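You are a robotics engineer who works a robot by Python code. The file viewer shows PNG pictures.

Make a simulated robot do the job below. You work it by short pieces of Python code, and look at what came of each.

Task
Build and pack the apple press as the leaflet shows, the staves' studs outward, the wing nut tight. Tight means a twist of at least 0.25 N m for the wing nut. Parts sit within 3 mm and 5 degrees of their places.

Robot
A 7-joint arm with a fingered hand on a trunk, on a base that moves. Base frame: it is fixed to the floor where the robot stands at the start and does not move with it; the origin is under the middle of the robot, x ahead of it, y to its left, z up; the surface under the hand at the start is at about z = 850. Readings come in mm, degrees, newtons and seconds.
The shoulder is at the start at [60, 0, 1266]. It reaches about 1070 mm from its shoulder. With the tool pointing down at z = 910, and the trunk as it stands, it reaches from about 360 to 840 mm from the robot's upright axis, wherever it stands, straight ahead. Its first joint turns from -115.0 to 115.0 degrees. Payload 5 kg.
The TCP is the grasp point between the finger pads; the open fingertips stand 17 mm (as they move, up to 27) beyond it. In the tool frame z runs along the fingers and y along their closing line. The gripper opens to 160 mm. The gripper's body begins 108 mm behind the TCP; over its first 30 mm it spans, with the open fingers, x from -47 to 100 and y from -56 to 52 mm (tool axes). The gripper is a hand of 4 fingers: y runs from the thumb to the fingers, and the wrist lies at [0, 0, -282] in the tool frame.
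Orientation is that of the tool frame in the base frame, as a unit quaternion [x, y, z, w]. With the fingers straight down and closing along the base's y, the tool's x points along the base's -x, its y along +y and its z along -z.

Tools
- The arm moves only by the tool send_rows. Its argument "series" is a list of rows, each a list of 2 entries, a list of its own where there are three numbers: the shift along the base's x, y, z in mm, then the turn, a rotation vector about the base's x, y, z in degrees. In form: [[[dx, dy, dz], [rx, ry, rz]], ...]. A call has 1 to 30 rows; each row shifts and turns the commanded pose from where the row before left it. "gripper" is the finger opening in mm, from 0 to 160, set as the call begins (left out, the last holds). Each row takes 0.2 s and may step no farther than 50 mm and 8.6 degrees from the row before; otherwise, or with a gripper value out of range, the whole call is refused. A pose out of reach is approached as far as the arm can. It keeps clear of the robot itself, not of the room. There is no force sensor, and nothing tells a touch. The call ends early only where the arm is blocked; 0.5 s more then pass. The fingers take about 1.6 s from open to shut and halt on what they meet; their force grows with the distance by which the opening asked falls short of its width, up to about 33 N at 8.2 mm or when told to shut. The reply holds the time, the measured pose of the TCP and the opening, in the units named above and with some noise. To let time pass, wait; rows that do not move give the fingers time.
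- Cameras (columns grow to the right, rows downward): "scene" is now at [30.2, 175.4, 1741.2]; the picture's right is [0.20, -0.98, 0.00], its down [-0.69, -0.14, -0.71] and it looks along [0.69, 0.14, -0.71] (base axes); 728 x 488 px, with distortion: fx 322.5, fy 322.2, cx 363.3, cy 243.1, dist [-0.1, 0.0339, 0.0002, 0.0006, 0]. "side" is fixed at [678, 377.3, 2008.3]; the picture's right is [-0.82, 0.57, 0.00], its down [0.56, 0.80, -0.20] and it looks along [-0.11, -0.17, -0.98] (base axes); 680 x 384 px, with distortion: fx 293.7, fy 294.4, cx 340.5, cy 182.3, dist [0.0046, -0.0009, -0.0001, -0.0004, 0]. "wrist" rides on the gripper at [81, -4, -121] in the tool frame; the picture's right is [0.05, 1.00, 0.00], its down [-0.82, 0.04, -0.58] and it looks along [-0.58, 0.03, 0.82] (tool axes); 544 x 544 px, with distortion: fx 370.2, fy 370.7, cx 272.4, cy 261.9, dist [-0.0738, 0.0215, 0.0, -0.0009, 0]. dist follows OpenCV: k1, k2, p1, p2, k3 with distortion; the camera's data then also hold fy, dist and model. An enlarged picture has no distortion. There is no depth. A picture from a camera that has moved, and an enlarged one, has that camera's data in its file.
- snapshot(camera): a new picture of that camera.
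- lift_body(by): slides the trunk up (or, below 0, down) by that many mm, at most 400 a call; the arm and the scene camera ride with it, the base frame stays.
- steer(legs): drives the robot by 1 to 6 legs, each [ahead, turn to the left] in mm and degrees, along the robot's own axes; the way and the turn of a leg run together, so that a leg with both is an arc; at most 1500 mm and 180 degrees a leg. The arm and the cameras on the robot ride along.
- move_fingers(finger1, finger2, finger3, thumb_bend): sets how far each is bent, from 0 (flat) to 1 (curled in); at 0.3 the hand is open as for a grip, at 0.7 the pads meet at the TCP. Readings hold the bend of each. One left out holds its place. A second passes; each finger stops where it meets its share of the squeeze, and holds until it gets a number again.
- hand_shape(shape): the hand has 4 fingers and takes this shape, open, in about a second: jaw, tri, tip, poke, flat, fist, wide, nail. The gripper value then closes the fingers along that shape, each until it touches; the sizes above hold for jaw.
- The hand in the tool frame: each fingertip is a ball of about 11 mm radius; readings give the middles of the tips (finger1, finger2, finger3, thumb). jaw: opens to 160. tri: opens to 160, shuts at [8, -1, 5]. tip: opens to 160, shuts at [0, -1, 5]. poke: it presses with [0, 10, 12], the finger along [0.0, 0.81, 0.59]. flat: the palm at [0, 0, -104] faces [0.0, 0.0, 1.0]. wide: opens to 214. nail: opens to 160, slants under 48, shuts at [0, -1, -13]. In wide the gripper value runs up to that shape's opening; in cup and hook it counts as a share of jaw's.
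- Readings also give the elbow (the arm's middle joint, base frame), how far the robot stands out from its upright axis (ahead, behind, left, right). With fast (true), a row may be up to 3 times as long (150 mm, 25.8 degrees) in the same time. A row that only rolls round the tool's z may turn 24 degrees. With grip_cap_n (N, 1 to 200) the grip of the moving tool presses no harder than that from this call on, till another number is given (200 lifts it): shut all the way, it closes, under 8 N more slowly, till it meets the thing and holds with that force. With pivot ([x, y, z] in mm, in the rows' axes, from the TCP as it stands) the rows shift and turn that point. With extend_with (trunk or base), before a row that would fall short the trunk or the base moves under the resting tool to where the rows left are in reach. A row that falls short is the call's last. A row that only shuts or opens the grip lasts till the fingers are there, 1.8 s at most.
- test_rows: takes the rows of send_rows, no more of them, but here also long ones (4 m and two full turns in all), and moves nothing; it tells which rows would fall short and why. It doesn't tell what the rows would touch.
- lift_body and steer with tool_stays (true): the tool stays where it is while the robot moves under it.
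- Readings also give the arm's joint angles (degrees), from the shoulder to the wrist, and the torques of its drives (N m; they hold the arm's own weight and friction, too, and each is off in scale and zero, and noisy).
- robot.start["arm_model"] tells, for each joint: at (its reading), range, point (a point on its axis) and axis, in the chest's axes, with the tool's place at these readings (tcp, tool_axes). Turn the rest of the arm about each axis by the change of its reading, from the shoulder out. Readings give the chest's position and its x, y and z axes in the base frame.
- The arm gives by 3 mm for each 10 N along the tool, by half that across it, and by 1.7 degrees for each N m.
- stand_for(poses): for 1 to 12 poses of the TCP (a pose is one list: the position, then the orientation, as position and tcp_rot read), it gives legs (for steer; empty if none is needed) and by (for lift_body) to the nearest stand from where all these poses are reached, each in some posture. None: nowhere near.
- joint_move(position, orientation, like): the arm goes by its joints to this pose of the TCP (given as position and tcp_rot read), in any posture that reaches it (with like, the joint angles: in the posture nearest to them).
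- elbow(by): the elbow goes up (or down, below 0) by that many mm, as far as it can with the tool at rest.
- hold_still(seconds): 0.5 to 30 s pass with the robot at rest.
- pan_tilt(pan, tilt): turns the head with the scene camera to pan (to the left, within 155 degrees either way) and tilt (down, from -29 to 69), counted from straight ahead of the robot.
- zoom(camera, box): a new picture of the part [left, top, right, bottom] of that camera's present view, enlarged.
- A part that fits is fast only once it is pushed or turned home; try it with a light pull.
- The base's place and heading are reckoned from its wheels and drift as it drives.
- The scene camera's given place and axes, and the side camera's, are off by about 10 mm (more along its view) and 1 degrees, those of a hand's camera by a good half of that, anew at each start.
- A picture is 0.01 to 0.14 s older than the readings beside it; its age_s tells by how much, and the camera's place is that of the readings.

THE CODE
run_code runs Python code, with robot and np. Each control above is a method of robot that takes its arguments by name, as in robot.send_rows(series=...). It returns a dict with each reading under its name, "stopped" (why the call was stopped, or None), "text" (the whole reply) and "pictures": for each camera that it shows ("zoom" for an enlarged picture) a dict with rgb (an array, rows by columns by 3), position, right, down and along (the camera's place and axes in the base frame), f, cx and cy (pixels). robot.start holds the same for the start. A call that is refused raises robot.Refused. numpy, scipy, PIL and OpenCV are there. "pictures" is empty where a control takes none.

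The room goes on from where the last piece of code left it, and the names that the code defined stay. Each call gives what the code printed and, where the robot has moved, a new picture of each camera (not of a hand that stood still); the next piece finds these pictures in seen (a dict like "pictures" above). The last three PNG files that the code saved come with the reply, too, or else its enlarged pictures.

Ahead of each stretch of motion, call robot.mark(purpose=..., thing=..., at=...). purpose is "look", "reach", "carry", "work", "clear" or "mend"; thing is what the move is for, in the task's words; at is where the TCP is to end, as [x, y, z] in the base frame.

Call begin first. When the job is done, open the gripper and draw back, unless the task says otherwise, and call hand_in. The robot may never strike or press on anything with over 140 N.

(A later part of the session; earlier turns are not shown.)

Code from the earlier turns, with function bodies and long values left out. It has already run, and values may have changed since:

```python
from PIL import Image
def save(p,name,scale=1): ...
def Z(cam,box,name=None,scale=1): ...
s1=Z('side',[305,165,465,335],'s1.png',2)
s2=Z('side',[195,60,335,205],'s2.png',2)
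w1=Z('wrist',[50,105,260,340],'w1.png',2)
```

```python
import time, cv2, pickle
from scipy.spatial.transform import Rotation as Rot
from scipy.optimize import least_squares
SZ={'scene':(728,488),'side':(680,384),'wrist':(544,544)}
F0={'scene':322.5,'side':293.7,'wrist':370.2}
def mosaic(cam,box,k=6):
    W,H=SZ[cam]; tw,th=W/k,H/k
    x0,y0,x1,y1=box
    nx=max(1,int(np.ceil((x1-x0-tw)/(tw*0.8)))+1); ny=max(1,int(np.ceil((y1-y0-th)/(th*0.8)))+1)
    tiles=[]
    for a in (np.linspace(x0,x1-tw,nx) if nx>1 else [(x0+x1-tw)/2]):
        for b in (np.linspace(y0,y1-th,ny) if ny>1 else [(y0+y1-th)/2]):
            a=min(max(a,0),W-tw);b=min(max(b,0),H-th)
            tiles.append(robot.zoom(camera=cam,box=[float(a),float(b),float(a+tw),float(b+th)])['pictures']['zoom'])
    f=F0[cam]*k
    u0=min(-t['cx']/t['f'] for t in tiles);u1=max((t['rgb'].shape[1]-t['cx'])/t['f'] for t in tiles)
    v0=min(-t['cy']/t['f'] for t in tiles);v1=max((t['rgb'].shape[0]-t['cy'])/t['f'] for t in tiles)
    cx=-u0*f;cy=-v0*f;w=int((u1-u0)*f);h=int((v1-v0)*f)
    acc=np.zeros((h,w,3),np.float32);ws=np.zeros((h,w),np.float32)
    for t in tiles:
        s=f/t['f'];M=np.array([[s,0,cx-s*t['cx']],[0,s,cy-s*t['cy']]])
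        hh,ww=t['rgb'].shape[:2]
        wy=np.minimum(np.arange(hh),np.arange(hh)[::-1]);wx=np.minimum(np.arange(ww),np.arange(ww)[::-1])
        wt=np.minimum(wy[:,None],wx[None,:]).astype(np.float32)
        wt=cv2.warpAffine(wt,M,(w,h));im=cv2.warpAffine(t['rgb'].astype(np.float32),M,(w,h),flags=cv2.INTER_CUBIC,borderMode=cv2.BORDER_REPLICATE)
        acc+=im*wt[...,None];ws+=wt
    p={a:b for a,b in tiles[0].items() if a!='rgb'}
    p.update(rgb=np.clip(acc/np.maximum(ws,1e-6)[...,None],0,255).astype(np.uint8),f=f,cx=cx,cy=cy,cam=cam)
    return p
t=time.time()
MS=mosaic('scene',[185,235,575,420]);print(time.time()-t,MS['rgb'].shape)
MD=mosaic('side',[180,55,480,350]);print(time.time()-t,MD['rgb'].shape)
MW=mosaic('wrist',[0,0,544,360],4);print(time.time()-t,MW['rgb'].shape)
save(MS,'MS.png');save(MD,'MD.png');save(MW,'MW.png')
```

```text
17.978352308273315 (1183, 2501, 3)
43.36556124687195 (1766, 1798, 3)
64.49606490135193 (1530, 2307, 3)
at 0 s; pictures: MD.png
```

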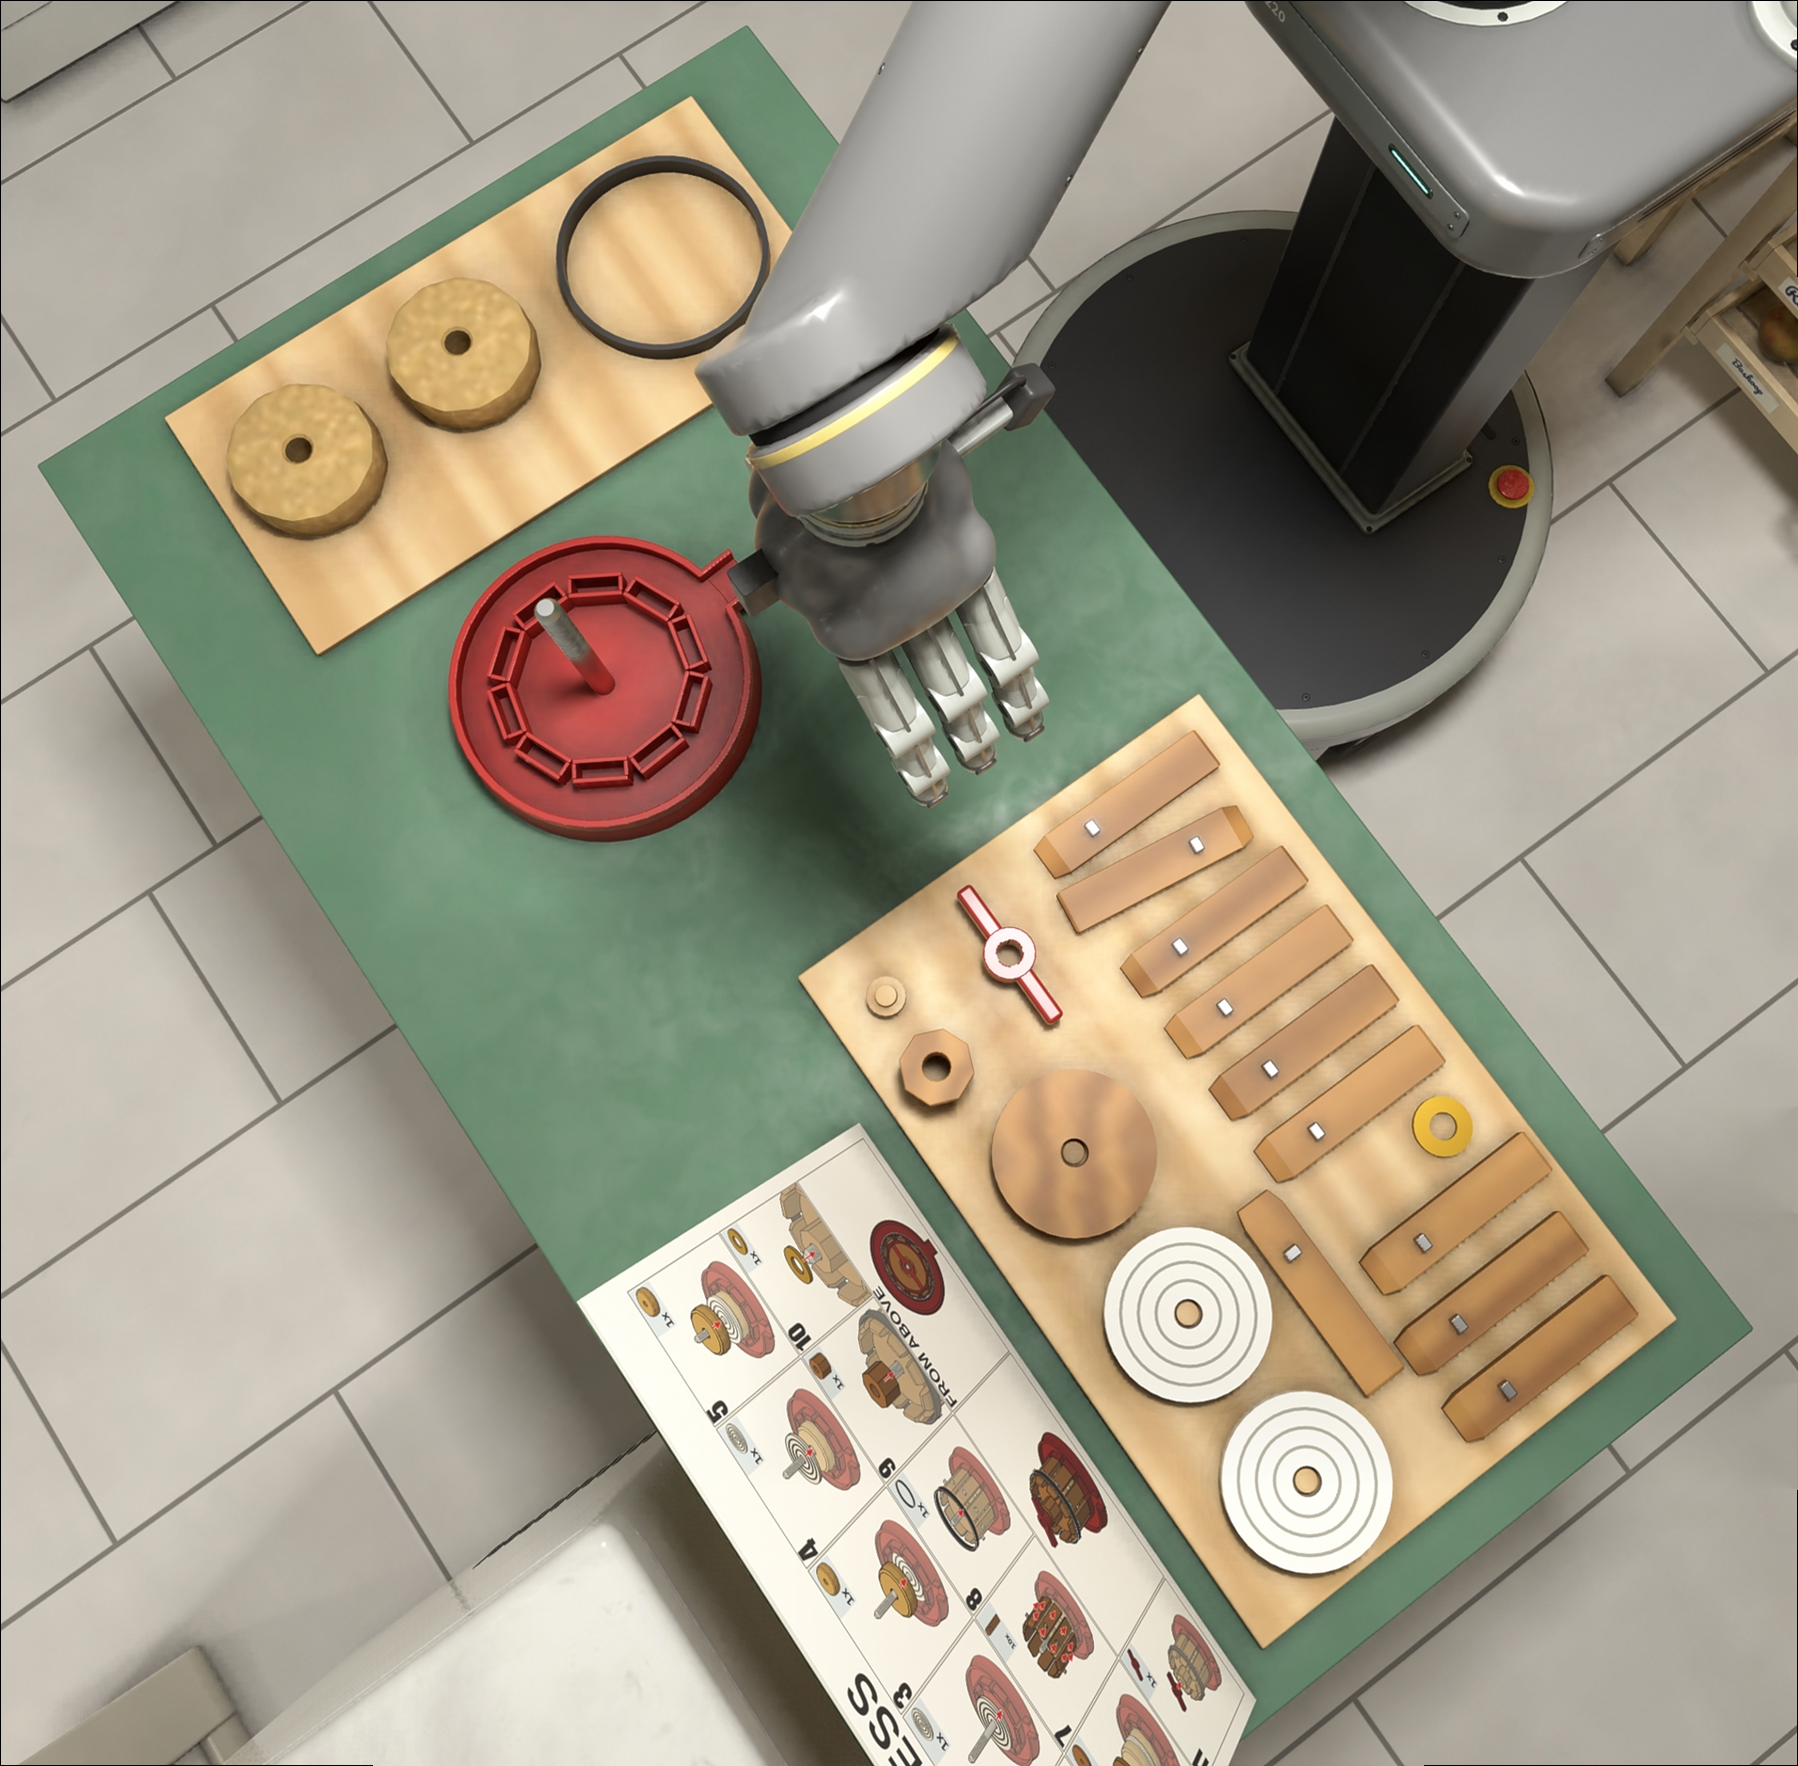

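View /workdir/runs/start0/MS.png

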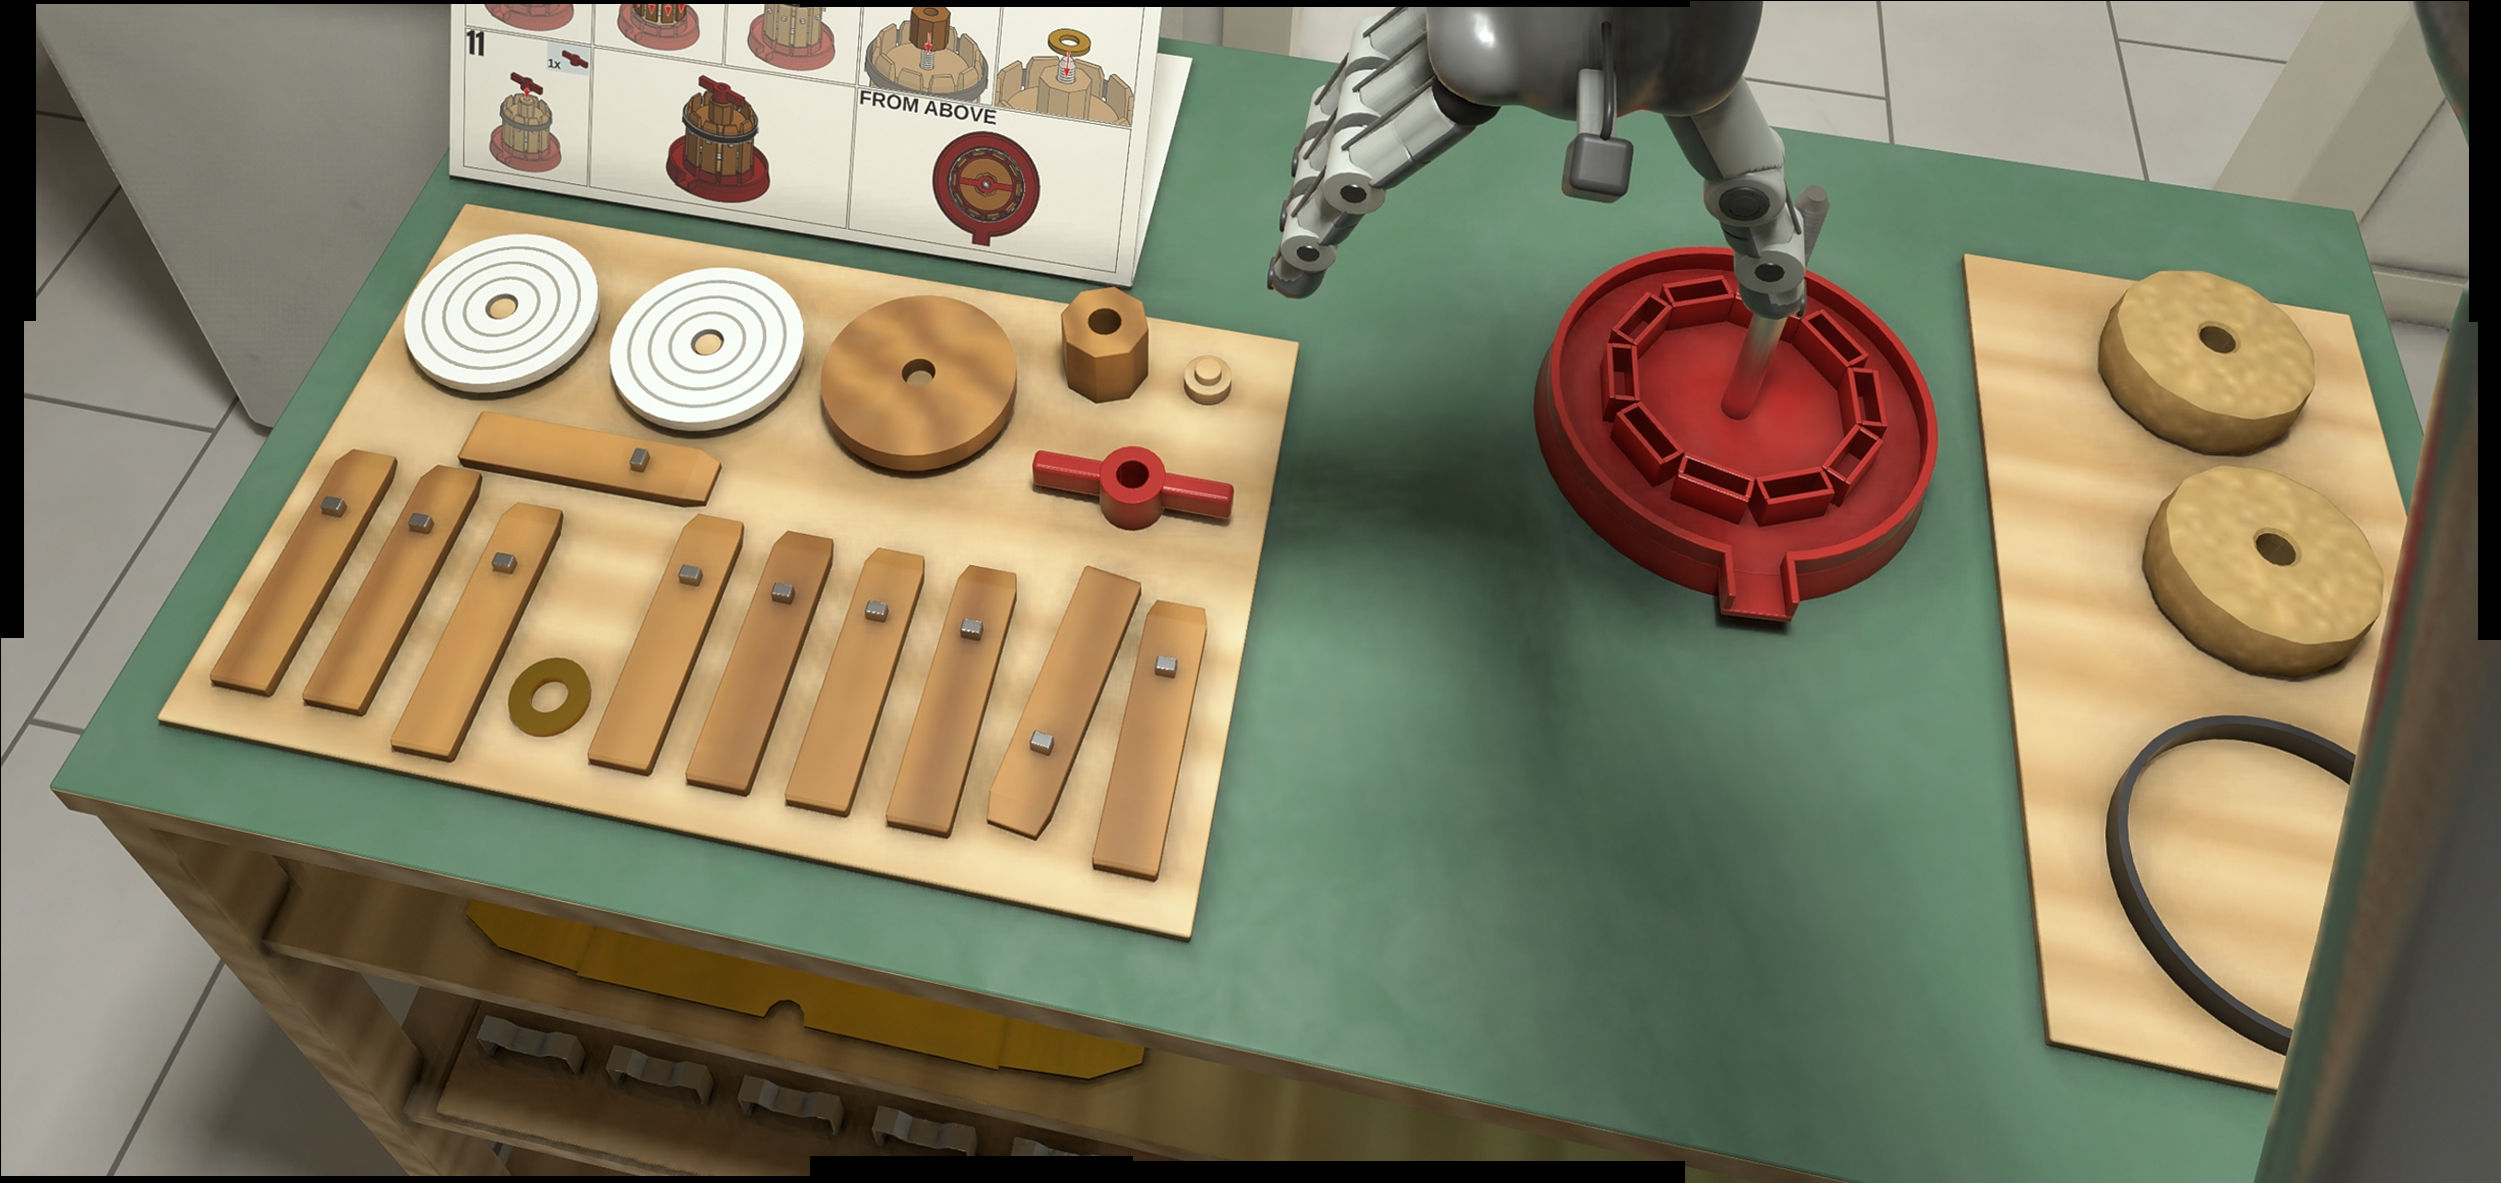

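View /workdir/runs/start0/MW.png

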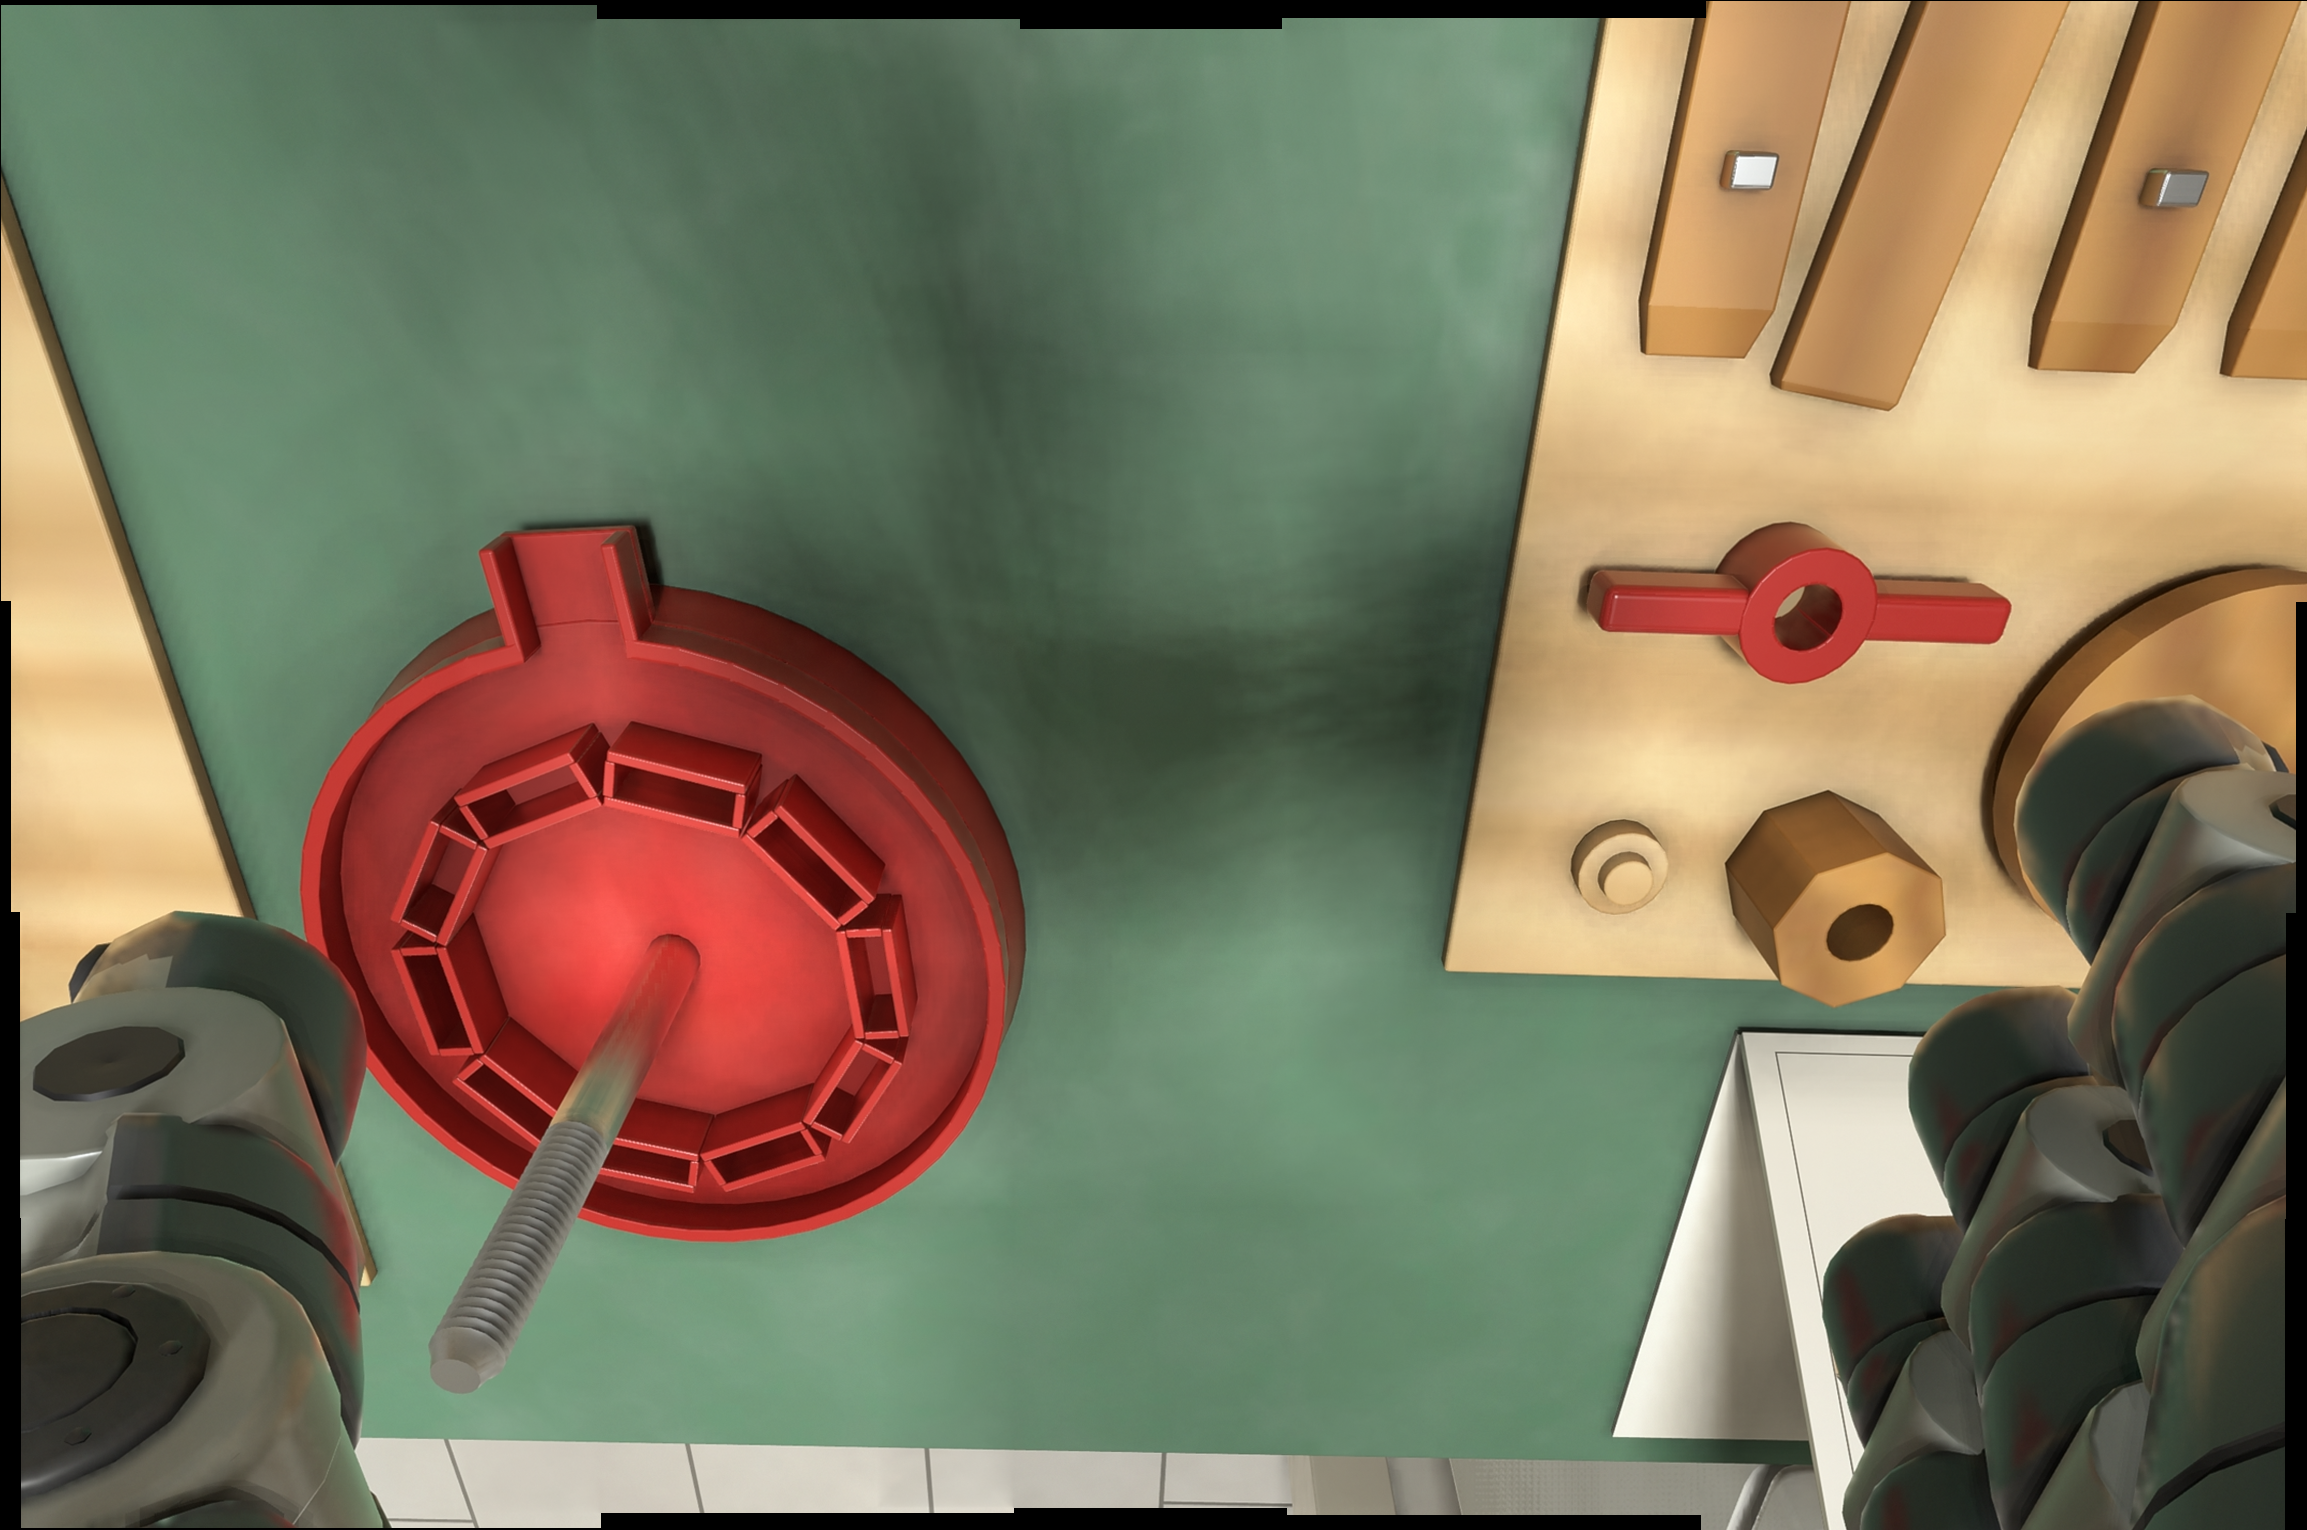

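```python
pickle.dump((MS,MD,MW),open('m0.pkl','wb'))
from PIL import ImageDraw
def crops(items,name,half=25,k=5,cols=8):
    n=len(items);rows=(n+cols-1)//cols;S=2*half*k
    out=Image.new('RGB',(cols*S,rows*S))
    for i,(lab,p,uv) in enumerate(items):
        M=np.array([[k,0,S/2-k*uv[0]],[0,k,S/2-k*uv[1]]],float)
        im=Image.fromarray(cv2.warpAffine(p['rgb'],M,(S,S),flags=cv2.INTER_CUBIC));d=ImageDraw.Draw(im)
        c=S/2
        for a,b in((-14,-4),(4,14)):
            d.line([c+a,c,c+b,c],fill=(0,0,255));d.line([c,c+a,c,c+b],fill=(0,0,255))
        d.text((3,3),lab,fill=(0,0,255));d.rectangle([0,0,S-1,S-1],outline=(0,0,0))
        out.paste(im,((i%cols)*S,(i//cols)*S))
    out.save(name)
OBS={
'LBfr':dict(D=(799,977),S=(1299,343),W=(1447,970)),
'LBnr':dict(D=(1199,695),S=(1190,937)),
'LBnl':dict(D=(1676,1319),S=(158,718)),
'LBfl':dict(D=(1265,1648),S=(466,204)),
'RBfl':dict(D=(319,654),S=(1965,254),W=(370,1285)),
'RBfr':dict(D=(165,418),S=(2349,316)),
'Tfr':dict(D=(38,466),S=(2354,212)),
'Tnl':dict(D=(1752,1329),S=(51,787)),
's0':dict(D=(1092,828),S=(1166,663),W=(1754,171)),
's1':dict(D=(1197,845),S=(1042,740)),
's2':dict(D=(1180,946),S=(972,626),W=(2183,188)),
's3':dict(D=(1225,1007),S=(876,608)),
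's4':dict(D=(1270,1069),S=(782,590)),
's5':dict(D=(1317,1131),S=(690,572)),
's6':dict(D=(1424,1243),S=(503,560)),
's7':dict(D=(1459,1324),S=(420,520)),
's8':dict(D=(1509,1390),S=(332,503)),
's9':dict(D=(1293,1252),S=(639,457)),
'peg':dict(D=(885,996),S=(1208,368),W=(1628,882)),
'block':dict(D=(936,1067),S=(1104,321),W=(1860,932)),
'nut':dict(D=(1009,953),S=(1132,474),W=(1808,617)),
'tip':dict(D=(545,607),S=(1816,193),W=(455,1376)),
'cakeF':dict(D=(298,450),S=(2217,339)),
'cakeN':dict(D=(457,342),S=(2275,547)),
'plate':dict(D=(1074,1152),S=(918,371)),
'matR':dict(D=(1188,1313),S=(707,342)),
'matL':dict(D=(1307,1481),S=(501,306)),
'washer':dict(D=(1442,1126),S=(549,695)),
}
PM=dict(D=MD,S=MS,W=MW)
crops([(n+c,PM[c],uv) for n,o in OBS.items() for c,uv in o.items()],'c.png',half=22,k=4,cols=10)
```

```text
at 0 s; pictures: c.png
```

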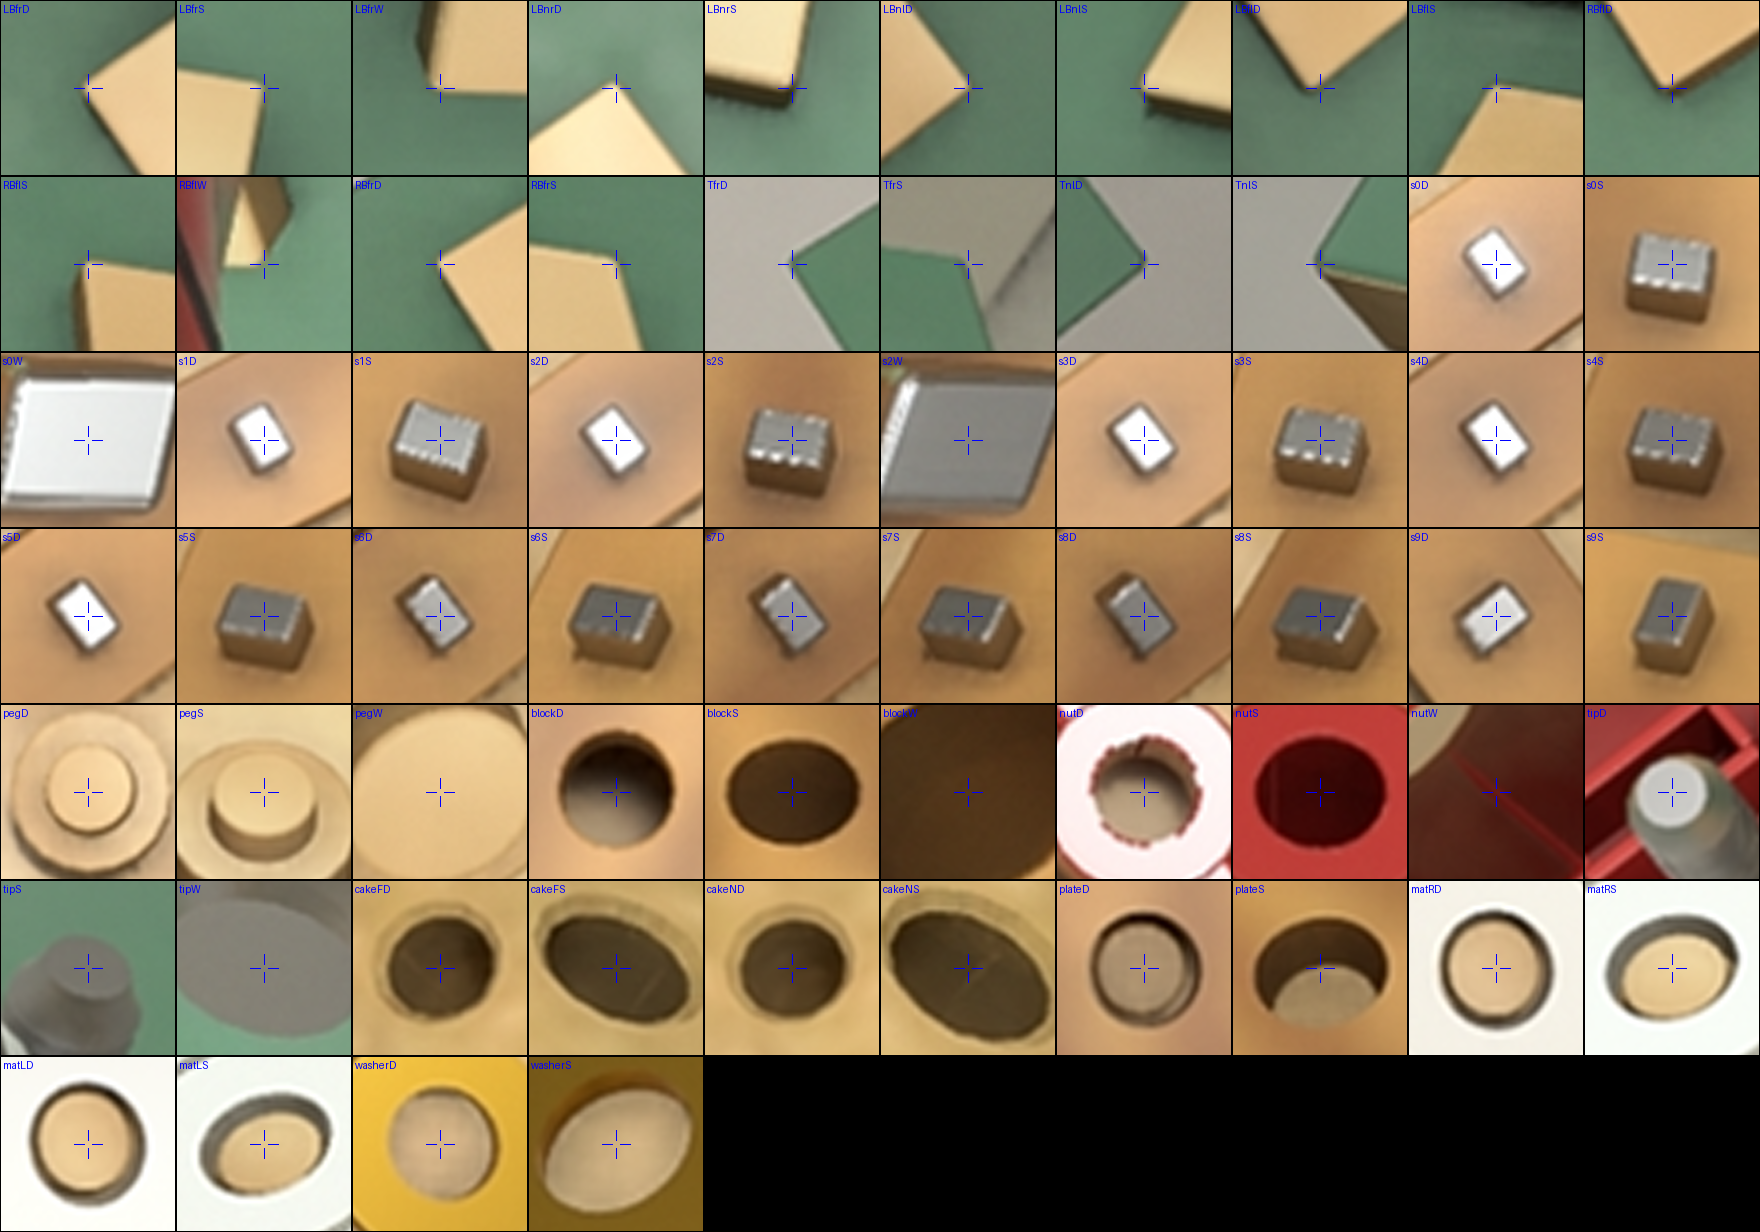

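```python
OBS['LBfr'].update(D=(798,977),S=(1299,342),W=(1446,970.5))
OBS['LBnr'].update(D=(1199,694),S=(1190,937))
OBS['LBfl'].update(D=(1263,1648),S=(465,203.5))
OBS['RBfl'].update(D=(318,654),S=(1964.5,253.5),W=(370,1285.5))
OBS['RBfr'].update(S=(2348.5,315))
OBS['Tfr'].update(S=(2353.5,211))
OBS['washer'].update(S=(549,693.5),D=(1442.5,1126))
OBS['peg'].update(D=(885,995))
def camRt(p):
    R=np.stack([p['right'],p['down'],p['along']],1); U,_,Vt=np.linalg.svd(R); return U@Vt,np.array(p['position'],float)
def corr(p,c):
    R,t=camRt(p); return R@Rot.from_rotvec(np.radians(c[3:6])).as_matrix(), t+R@c[:3]
CAL={'scene':np.zeros(6),'side':np.zeros(6),'wrist':np.zeros(6)}
def proj(p,X,c=None):
    R,t=corr(p,CAL[p['cam']] if c is None else c); Y=(np.asarray(X,float)-t)@R
    return np.stack([p['cx']+p['f']*Y[...,0]/Y[...,2],p['cy']+p['f']*Y[...,1]/Y[...,2]],-1)
def ray(p,uv,c=None):
    R,t=corr(p,CAL[p['cam']] if c is None else c); d=R@np.array([(uv[0]-p['cx'])/p['f'],(uv[1]-p['cy'])/p['f'],1]);return t,d/np.linalg.norm(d)
def onz(p,uv,z):
    t,d=ray(p,uv);return t+d*(z-t[2])/d[2]
def tri(*pu):
    A=np.zeros((3,3));b=np.zeros(3)
    for p,uv in pu:
        t,d=ray(p,uv);M=np.eye(3)-np.outer(d,d);A+=M;b+=M@t
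    return np.linalg.solve(A,b)
names=list(OBS)
X0=np.array([tri(*[(PM[c],uv) for c,uv in OBS[n].items()]) for n in names])
groups=[['LBfr','LBnr','LBnl','LBfl','RBfl','RBfr'],['s%d'%i for i in range(10)],['Tfr','Tnl'],['matR','matL'],['cakeF','cakeN']]
def res(x):
    C={'scene':x[:6],'side':x[6:12],'wrist':x[12:18]};X=dict(zip(names,x[18:].reshape(-1,3)));r=[]
    for n in names:
        for c,uv in OBS[n].items(): r+=list((proj(PM[c],X[n],C[PM[c]['cam']])-uv)/0.7)
    for k,s in(('scene',1),('side',1),('wrist',.55)): r+=list(C[k]/(s*np.array([6,6,10,.6,.6,.6])))
    for g in groups:
        z=np.array([X[n][2] for n in g]);r+=list((z-z.mean())/0.1)
    return np.array(r)
sol=least_squares(res,np.r_[np.zeros(18),X0.ravel()],loss='soft_l1')
CAL={'scene':sol.x[:6],'side':sol.x[6:12],'wrist':sol.x[12:18]};P=dict(zip(names,sol.x[18:].reshape(-1,3)))
np.set_printoptions(precision=2,suppress=True,linewidth=160)
print(CAL,np.sqrt(np.mean(sol.fun**2)))
for n in names: print(n,P[n],[np.round(proj(PM[c],P[n])-uv,1) for c,uv in OBS[n].items()])
print(np.sqrt(np.diag(np.linalg.inv(sol.jac.T@sol.jac)))[:24])
```

```text
{'scene': array([-3.45, -5.23, 21.97,  0.11, -0.3 , -0.71]), 'side': array([ 2.07,  0.85, -5.3 ,  0.57,  0.08, -0.2 ]), 'wrist': array([-2.1 , -1.37, -0.48, -0.07,  0.08,  0.31])} 0.4161967164301478
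LBfr [703.12 233.72 859.02] [array([-0.4, -0.2]), array([-0.5, -0. ]), array([-0.1, -0.1])]
LBnr [374.68 228.94 859.02] [array([-0.1, -0.2]), array([-0.1, -0. ])]
LBnl [367.74 725.78 859.01] [array([ 0.1, -0.1]), array([ 0. , -0.1])]
LBfl [695.28 730.96 859.02] [array([-0.2, -0.1]), array([-0.2,  0. ])]
RBfl [ 850.35 -133.38  859.02] [array([-0.3,  0. ]), array([-0.1, -0.1]), array([-0. , -0.3])]
RBfr [ 851.53 -342.1   859.01] [array([ 0.2, -0.1]), array([ 0. , -0.2])]
Tfr [ 943.67 -367.06  850.11] [array([-0.3, -0.4]), array([-0.4,  0.1])]
Tnl [329.71 760.56 850.11] [array([0.2, 0.1]), array([0.1, 0. ])]
s0 [490.26 264.25 875.71] [array([-0. , -0.4]), array([0., 0.]), array([0.1, 0.1])]
s1 [440.36 312.35 875.71] [array([-0.2, -0.5]), array([-0.3, -0.1])]
s2 [488.78 360.01 875.73] [array([0. , 0.5]), array([-0.8, -0.3]), array([-0.4, -0.2])]
s3 [487.86 407.75 875.72] [array([ 0.1, -0.1]), array([ 0. , -0.1])]
s4 [487.32 455.64 875.71] [array([ 0.5, -0.3]), array([ 0.1, -0.4])]
s5 [486.51 503.3  875.72] [array([-0.3, -0.1]), array([-0.3,  0. ])]
s6 [472.72 595.98 875.72] [array([-0.1, -0.2]), array([-0.1, -0.1])]
s7 [484.59 646.64 875.72] [array([ 0. , -0.1]), array([-0.1, -0.1])]
s8 [483.68 694.61 875.73] [array([-0.5,  0.2]), array([-0.2,  0.4])]
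s9 [543.31 553.91 875.72] [array([-0.1,  0.1]), array([-0. ,  0.1])]
peg [663.   277.41 874.64] [array([0.1, 0. ]), array([0.3, 0.9]), array([0.2, 0.3])]
block [662.4  334.63 900.85] [array([-0.2,  0.1]), array([0.3, 0.4]), array([0.2, 0.1])]
nut [582.91 301.41 885.15] [array([0.1, 0.2]), array([0.4, 0.2]), array([0.1, 0.1])]
tip [ 701.33   -0.55 1045.41] [array([0.2, 0.3]), array([0.1, 0. ]), array([-0.1,  0. ])]
cakeF [ 783.05 -246.38  898.37] [array([ 0.7, -0.1]), array([ 0.3, -0.8])]
cakeN [ 655.34 -252.5   898.39] [array([-0.2,  1. ]), array([0.2, 0.4])]
plate [620.66 426.5  884.83] [array([0.3, 0.2]), array([ 0.3, -0. ])]
matR [618.72 545.87 877.86] [array([0.1, 0.1]), array([0.2, 0. ])]
matL [617.04 665.63 877.86] [array([0.1, 0. ]), array([ 0.1, -0. ])]
washer [416.69 547.93 865.27] [array([0.4, 0.2]), array([0.3, 0. ])]
[ 4.07  3.64  9.5   0.12  0.23  0.23  4.11  4.35 11.05  0.19  0.15  0.31  3.42  3.34  4.79  0.14  0.2   0.26  5.06  3.8   8.51  4.12  3.61  8.51]
at 0 s; pictures: none, as the robot has not moved
```

```python
def view(p,box,name,k=4,pts=None,lines=None,grid=50):
    x0,y0,x1,y1=box
    M=np.array([[k,0,-k*x0],[0,k,-k*y0]],float)
    im=Image.fromarray(cv2.warpAffine(p['rgb'],M,(int((x1-x0)*k),int((y1-y0)*k)),flags=cv2.INTER_CUBIC));d=ImageDraw.Draw(im)
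    if grid:
        for x in range(int(np.ceil(x0/grid))*grid,int(x1),grid): d.line([(x-x0)*k,0,(x-x0)*k,8],fill=(0,0,255));d.text(((x-x0)*k+2,8),str(x),fill=(0,0,255))
        for y in range(int(np.ceil(y0/grid))*grid,int(y1),grid): d.line([0,(y-y0)*k,8,(y-y0)*k],fill=(0,0,255));d.text((10,(y-y0)*k-4),str(y),fill=(0,0,255))
    for L in lines or []:
        uv=(proj(p,np.array(L))-[x0,y0])*k; d.line([tuple(a) for a in uv],fill=(0,255,255))
    for X in (pts if pts is not None else []):
        u,v=(proj(p,X)-[x0,y0])*k; d.line([u-4,v,u+4,v],fill=(0,255,255));d.line([u,v-4,u,v+4],fill=(0,255,255))
    if name: im.save(name)
    return im
def hcat(ims,name):
    W=sum(i.width for i in ims);H=max(i.height for i in ims);o=Image.new('RGB',(W,H));x=0
    for i in ims:o.paste(i,(x,0));x+=i.width
    o.save(name)
hcat([view(MS,[970,550,1230,890],None,3),view(MD,[1020,720,1270,950],None,4)],'a.png')
view(MW,[1620,130,1960,430],'b.png',4)
```

```text
at 0 s; pictures: a.png, b.png
```

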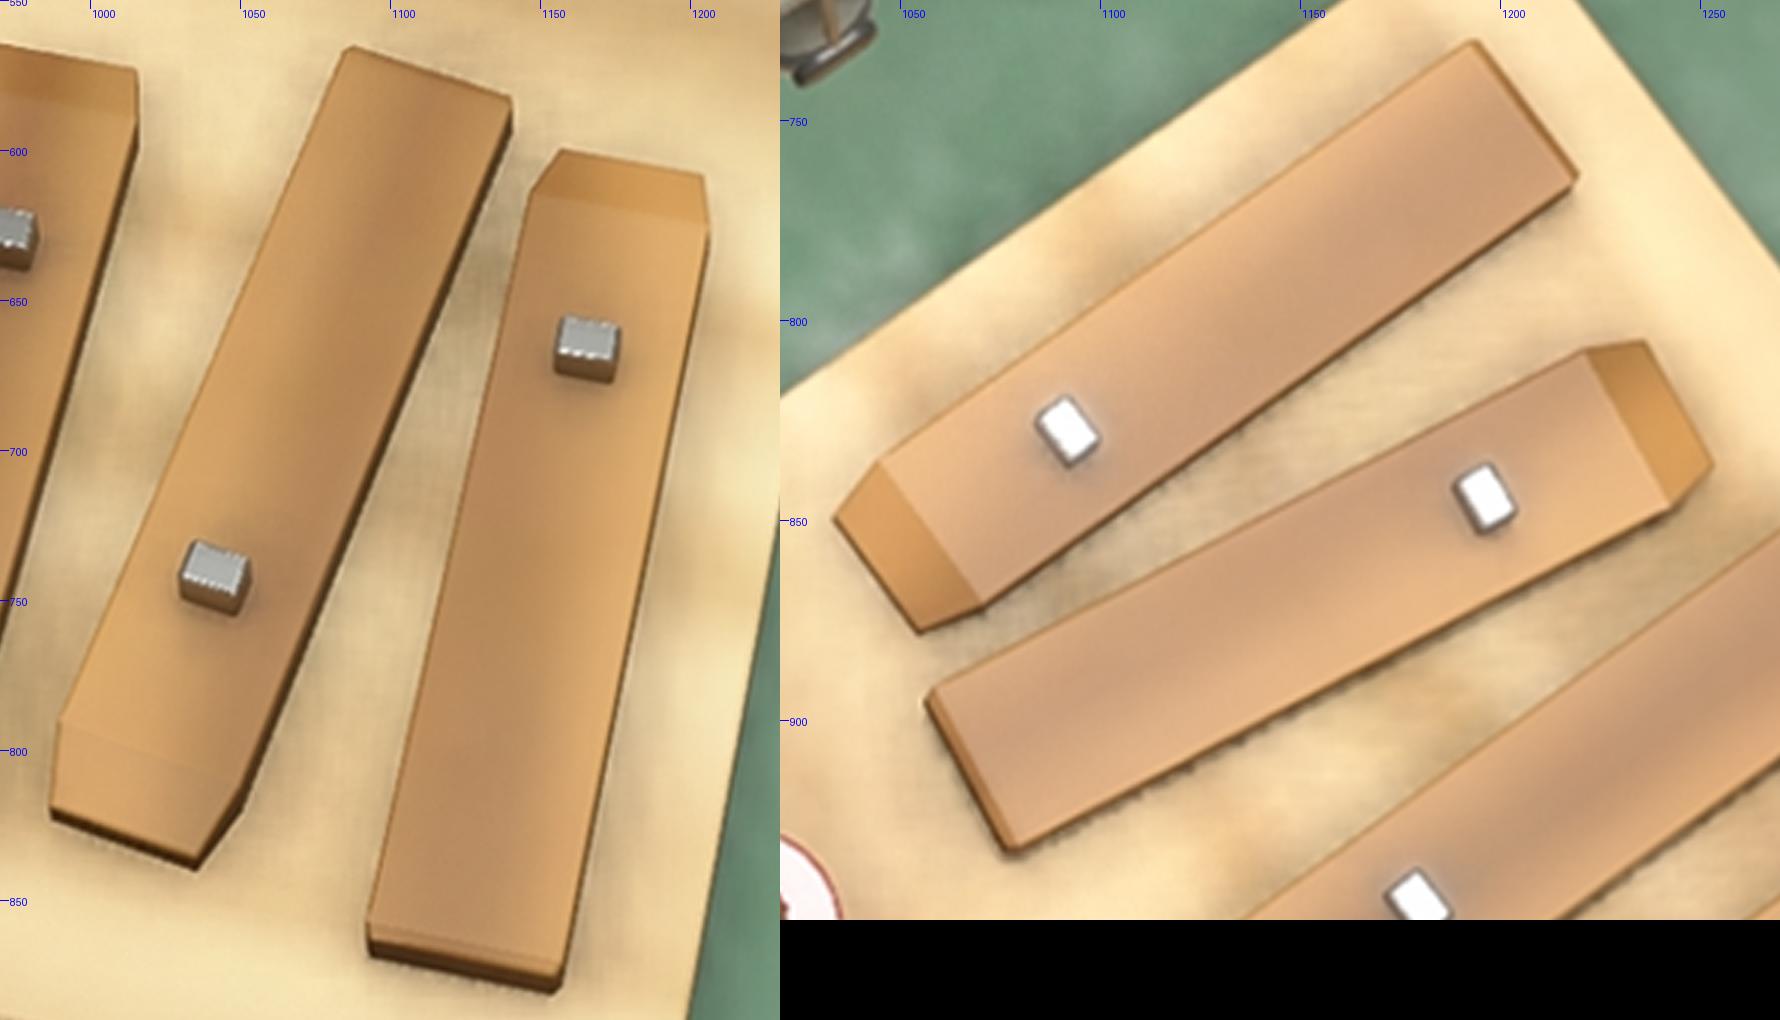

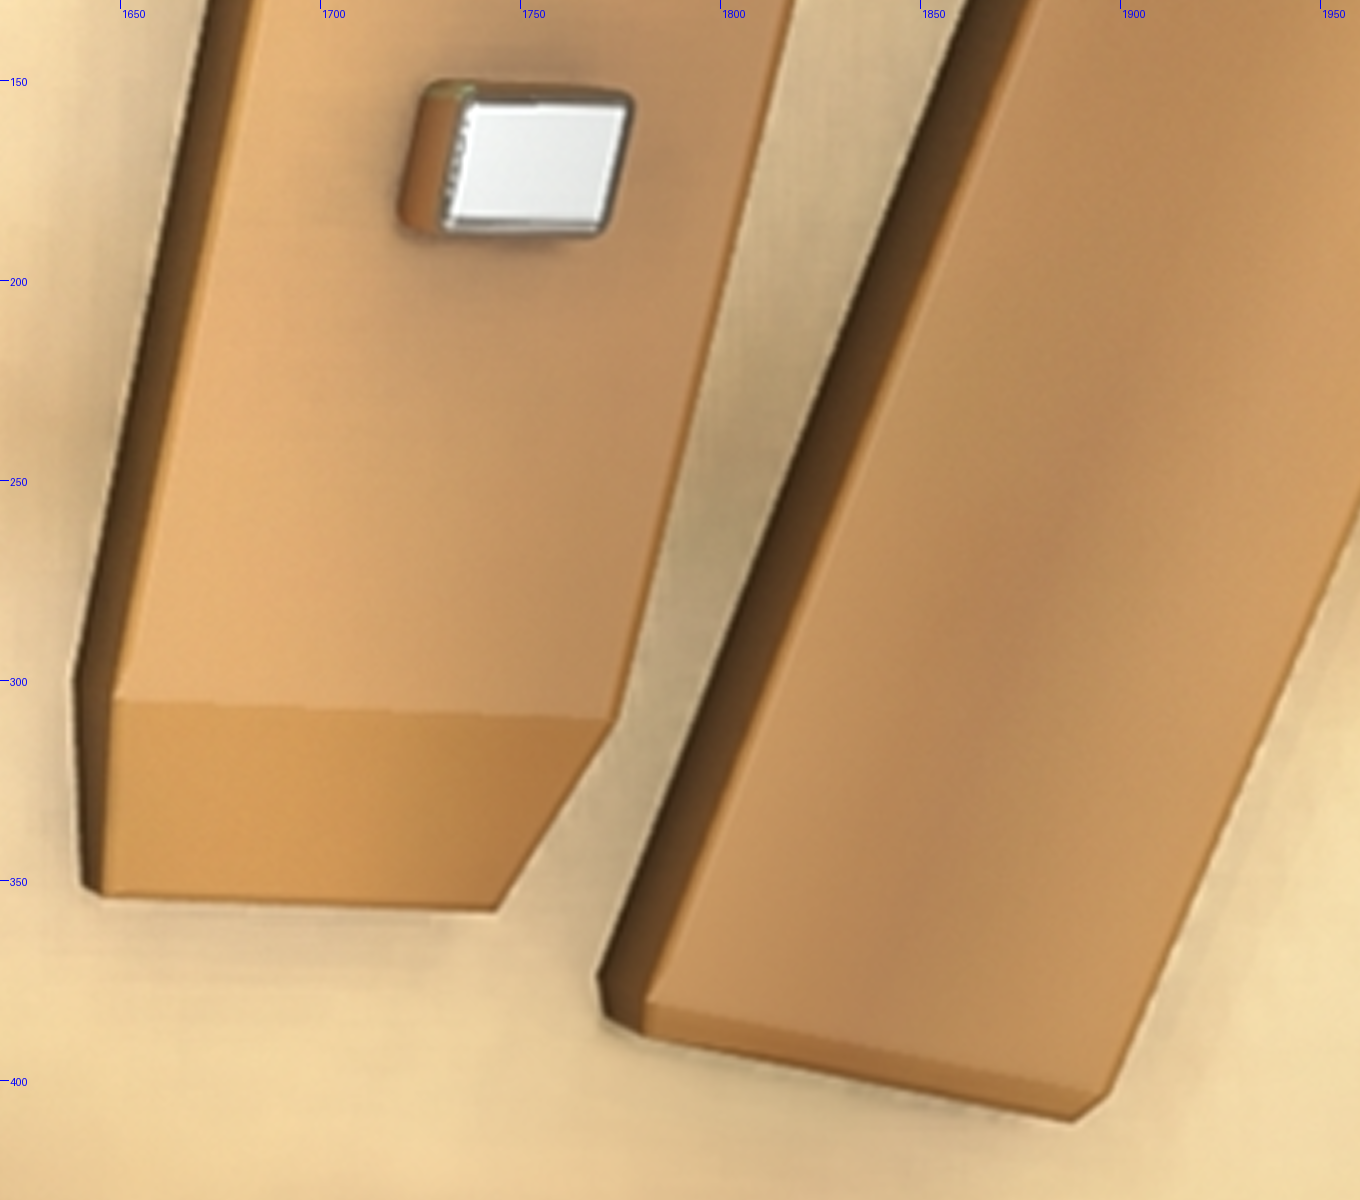

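```python
print('taper start',tri((MW,(1648.25,304.5)),(MD,(1044.5,835.25))),tri((MW,(1774,309.5)),(MD,(1071.25,871)),(MS,(1146.7,614))))
print('tip',tri((MW,(1645.75,354)),(MS,(1204.7,608.3))),tri((MW,(1744.25,357.75)),(MS,(1157,599.3))))
print('bot',onz(MW,(1640.5,351.25),859),onz(MW,(1638.25,300),859))
print('foot',tri((MS,(1092.7,862.3)),(MD,(1219.75,763.75))),tri((MS,(1156.7,875)),(MD,(1193.75,729.75))))
view(MW,[370,700,940,1210],'a.png',3)
hcat([view(MS,[1590,260,1900,540],None,3),view(MD,[470,555,730,805],None,3.5)],'b.png')
```

```text
taper start [517.76 249.75 867.75] [517.21 279.33 868.59]
tip [528.66 252.7  864.42] [528.34 276.67 864.41]
bot [528.81 252.93 859.  ] [517.92 249.75 859.  ]
foot [393.84 276.88 867.66] [394.42 248.1  867.74]
at 0 s; pictures: a.png, b.png
```

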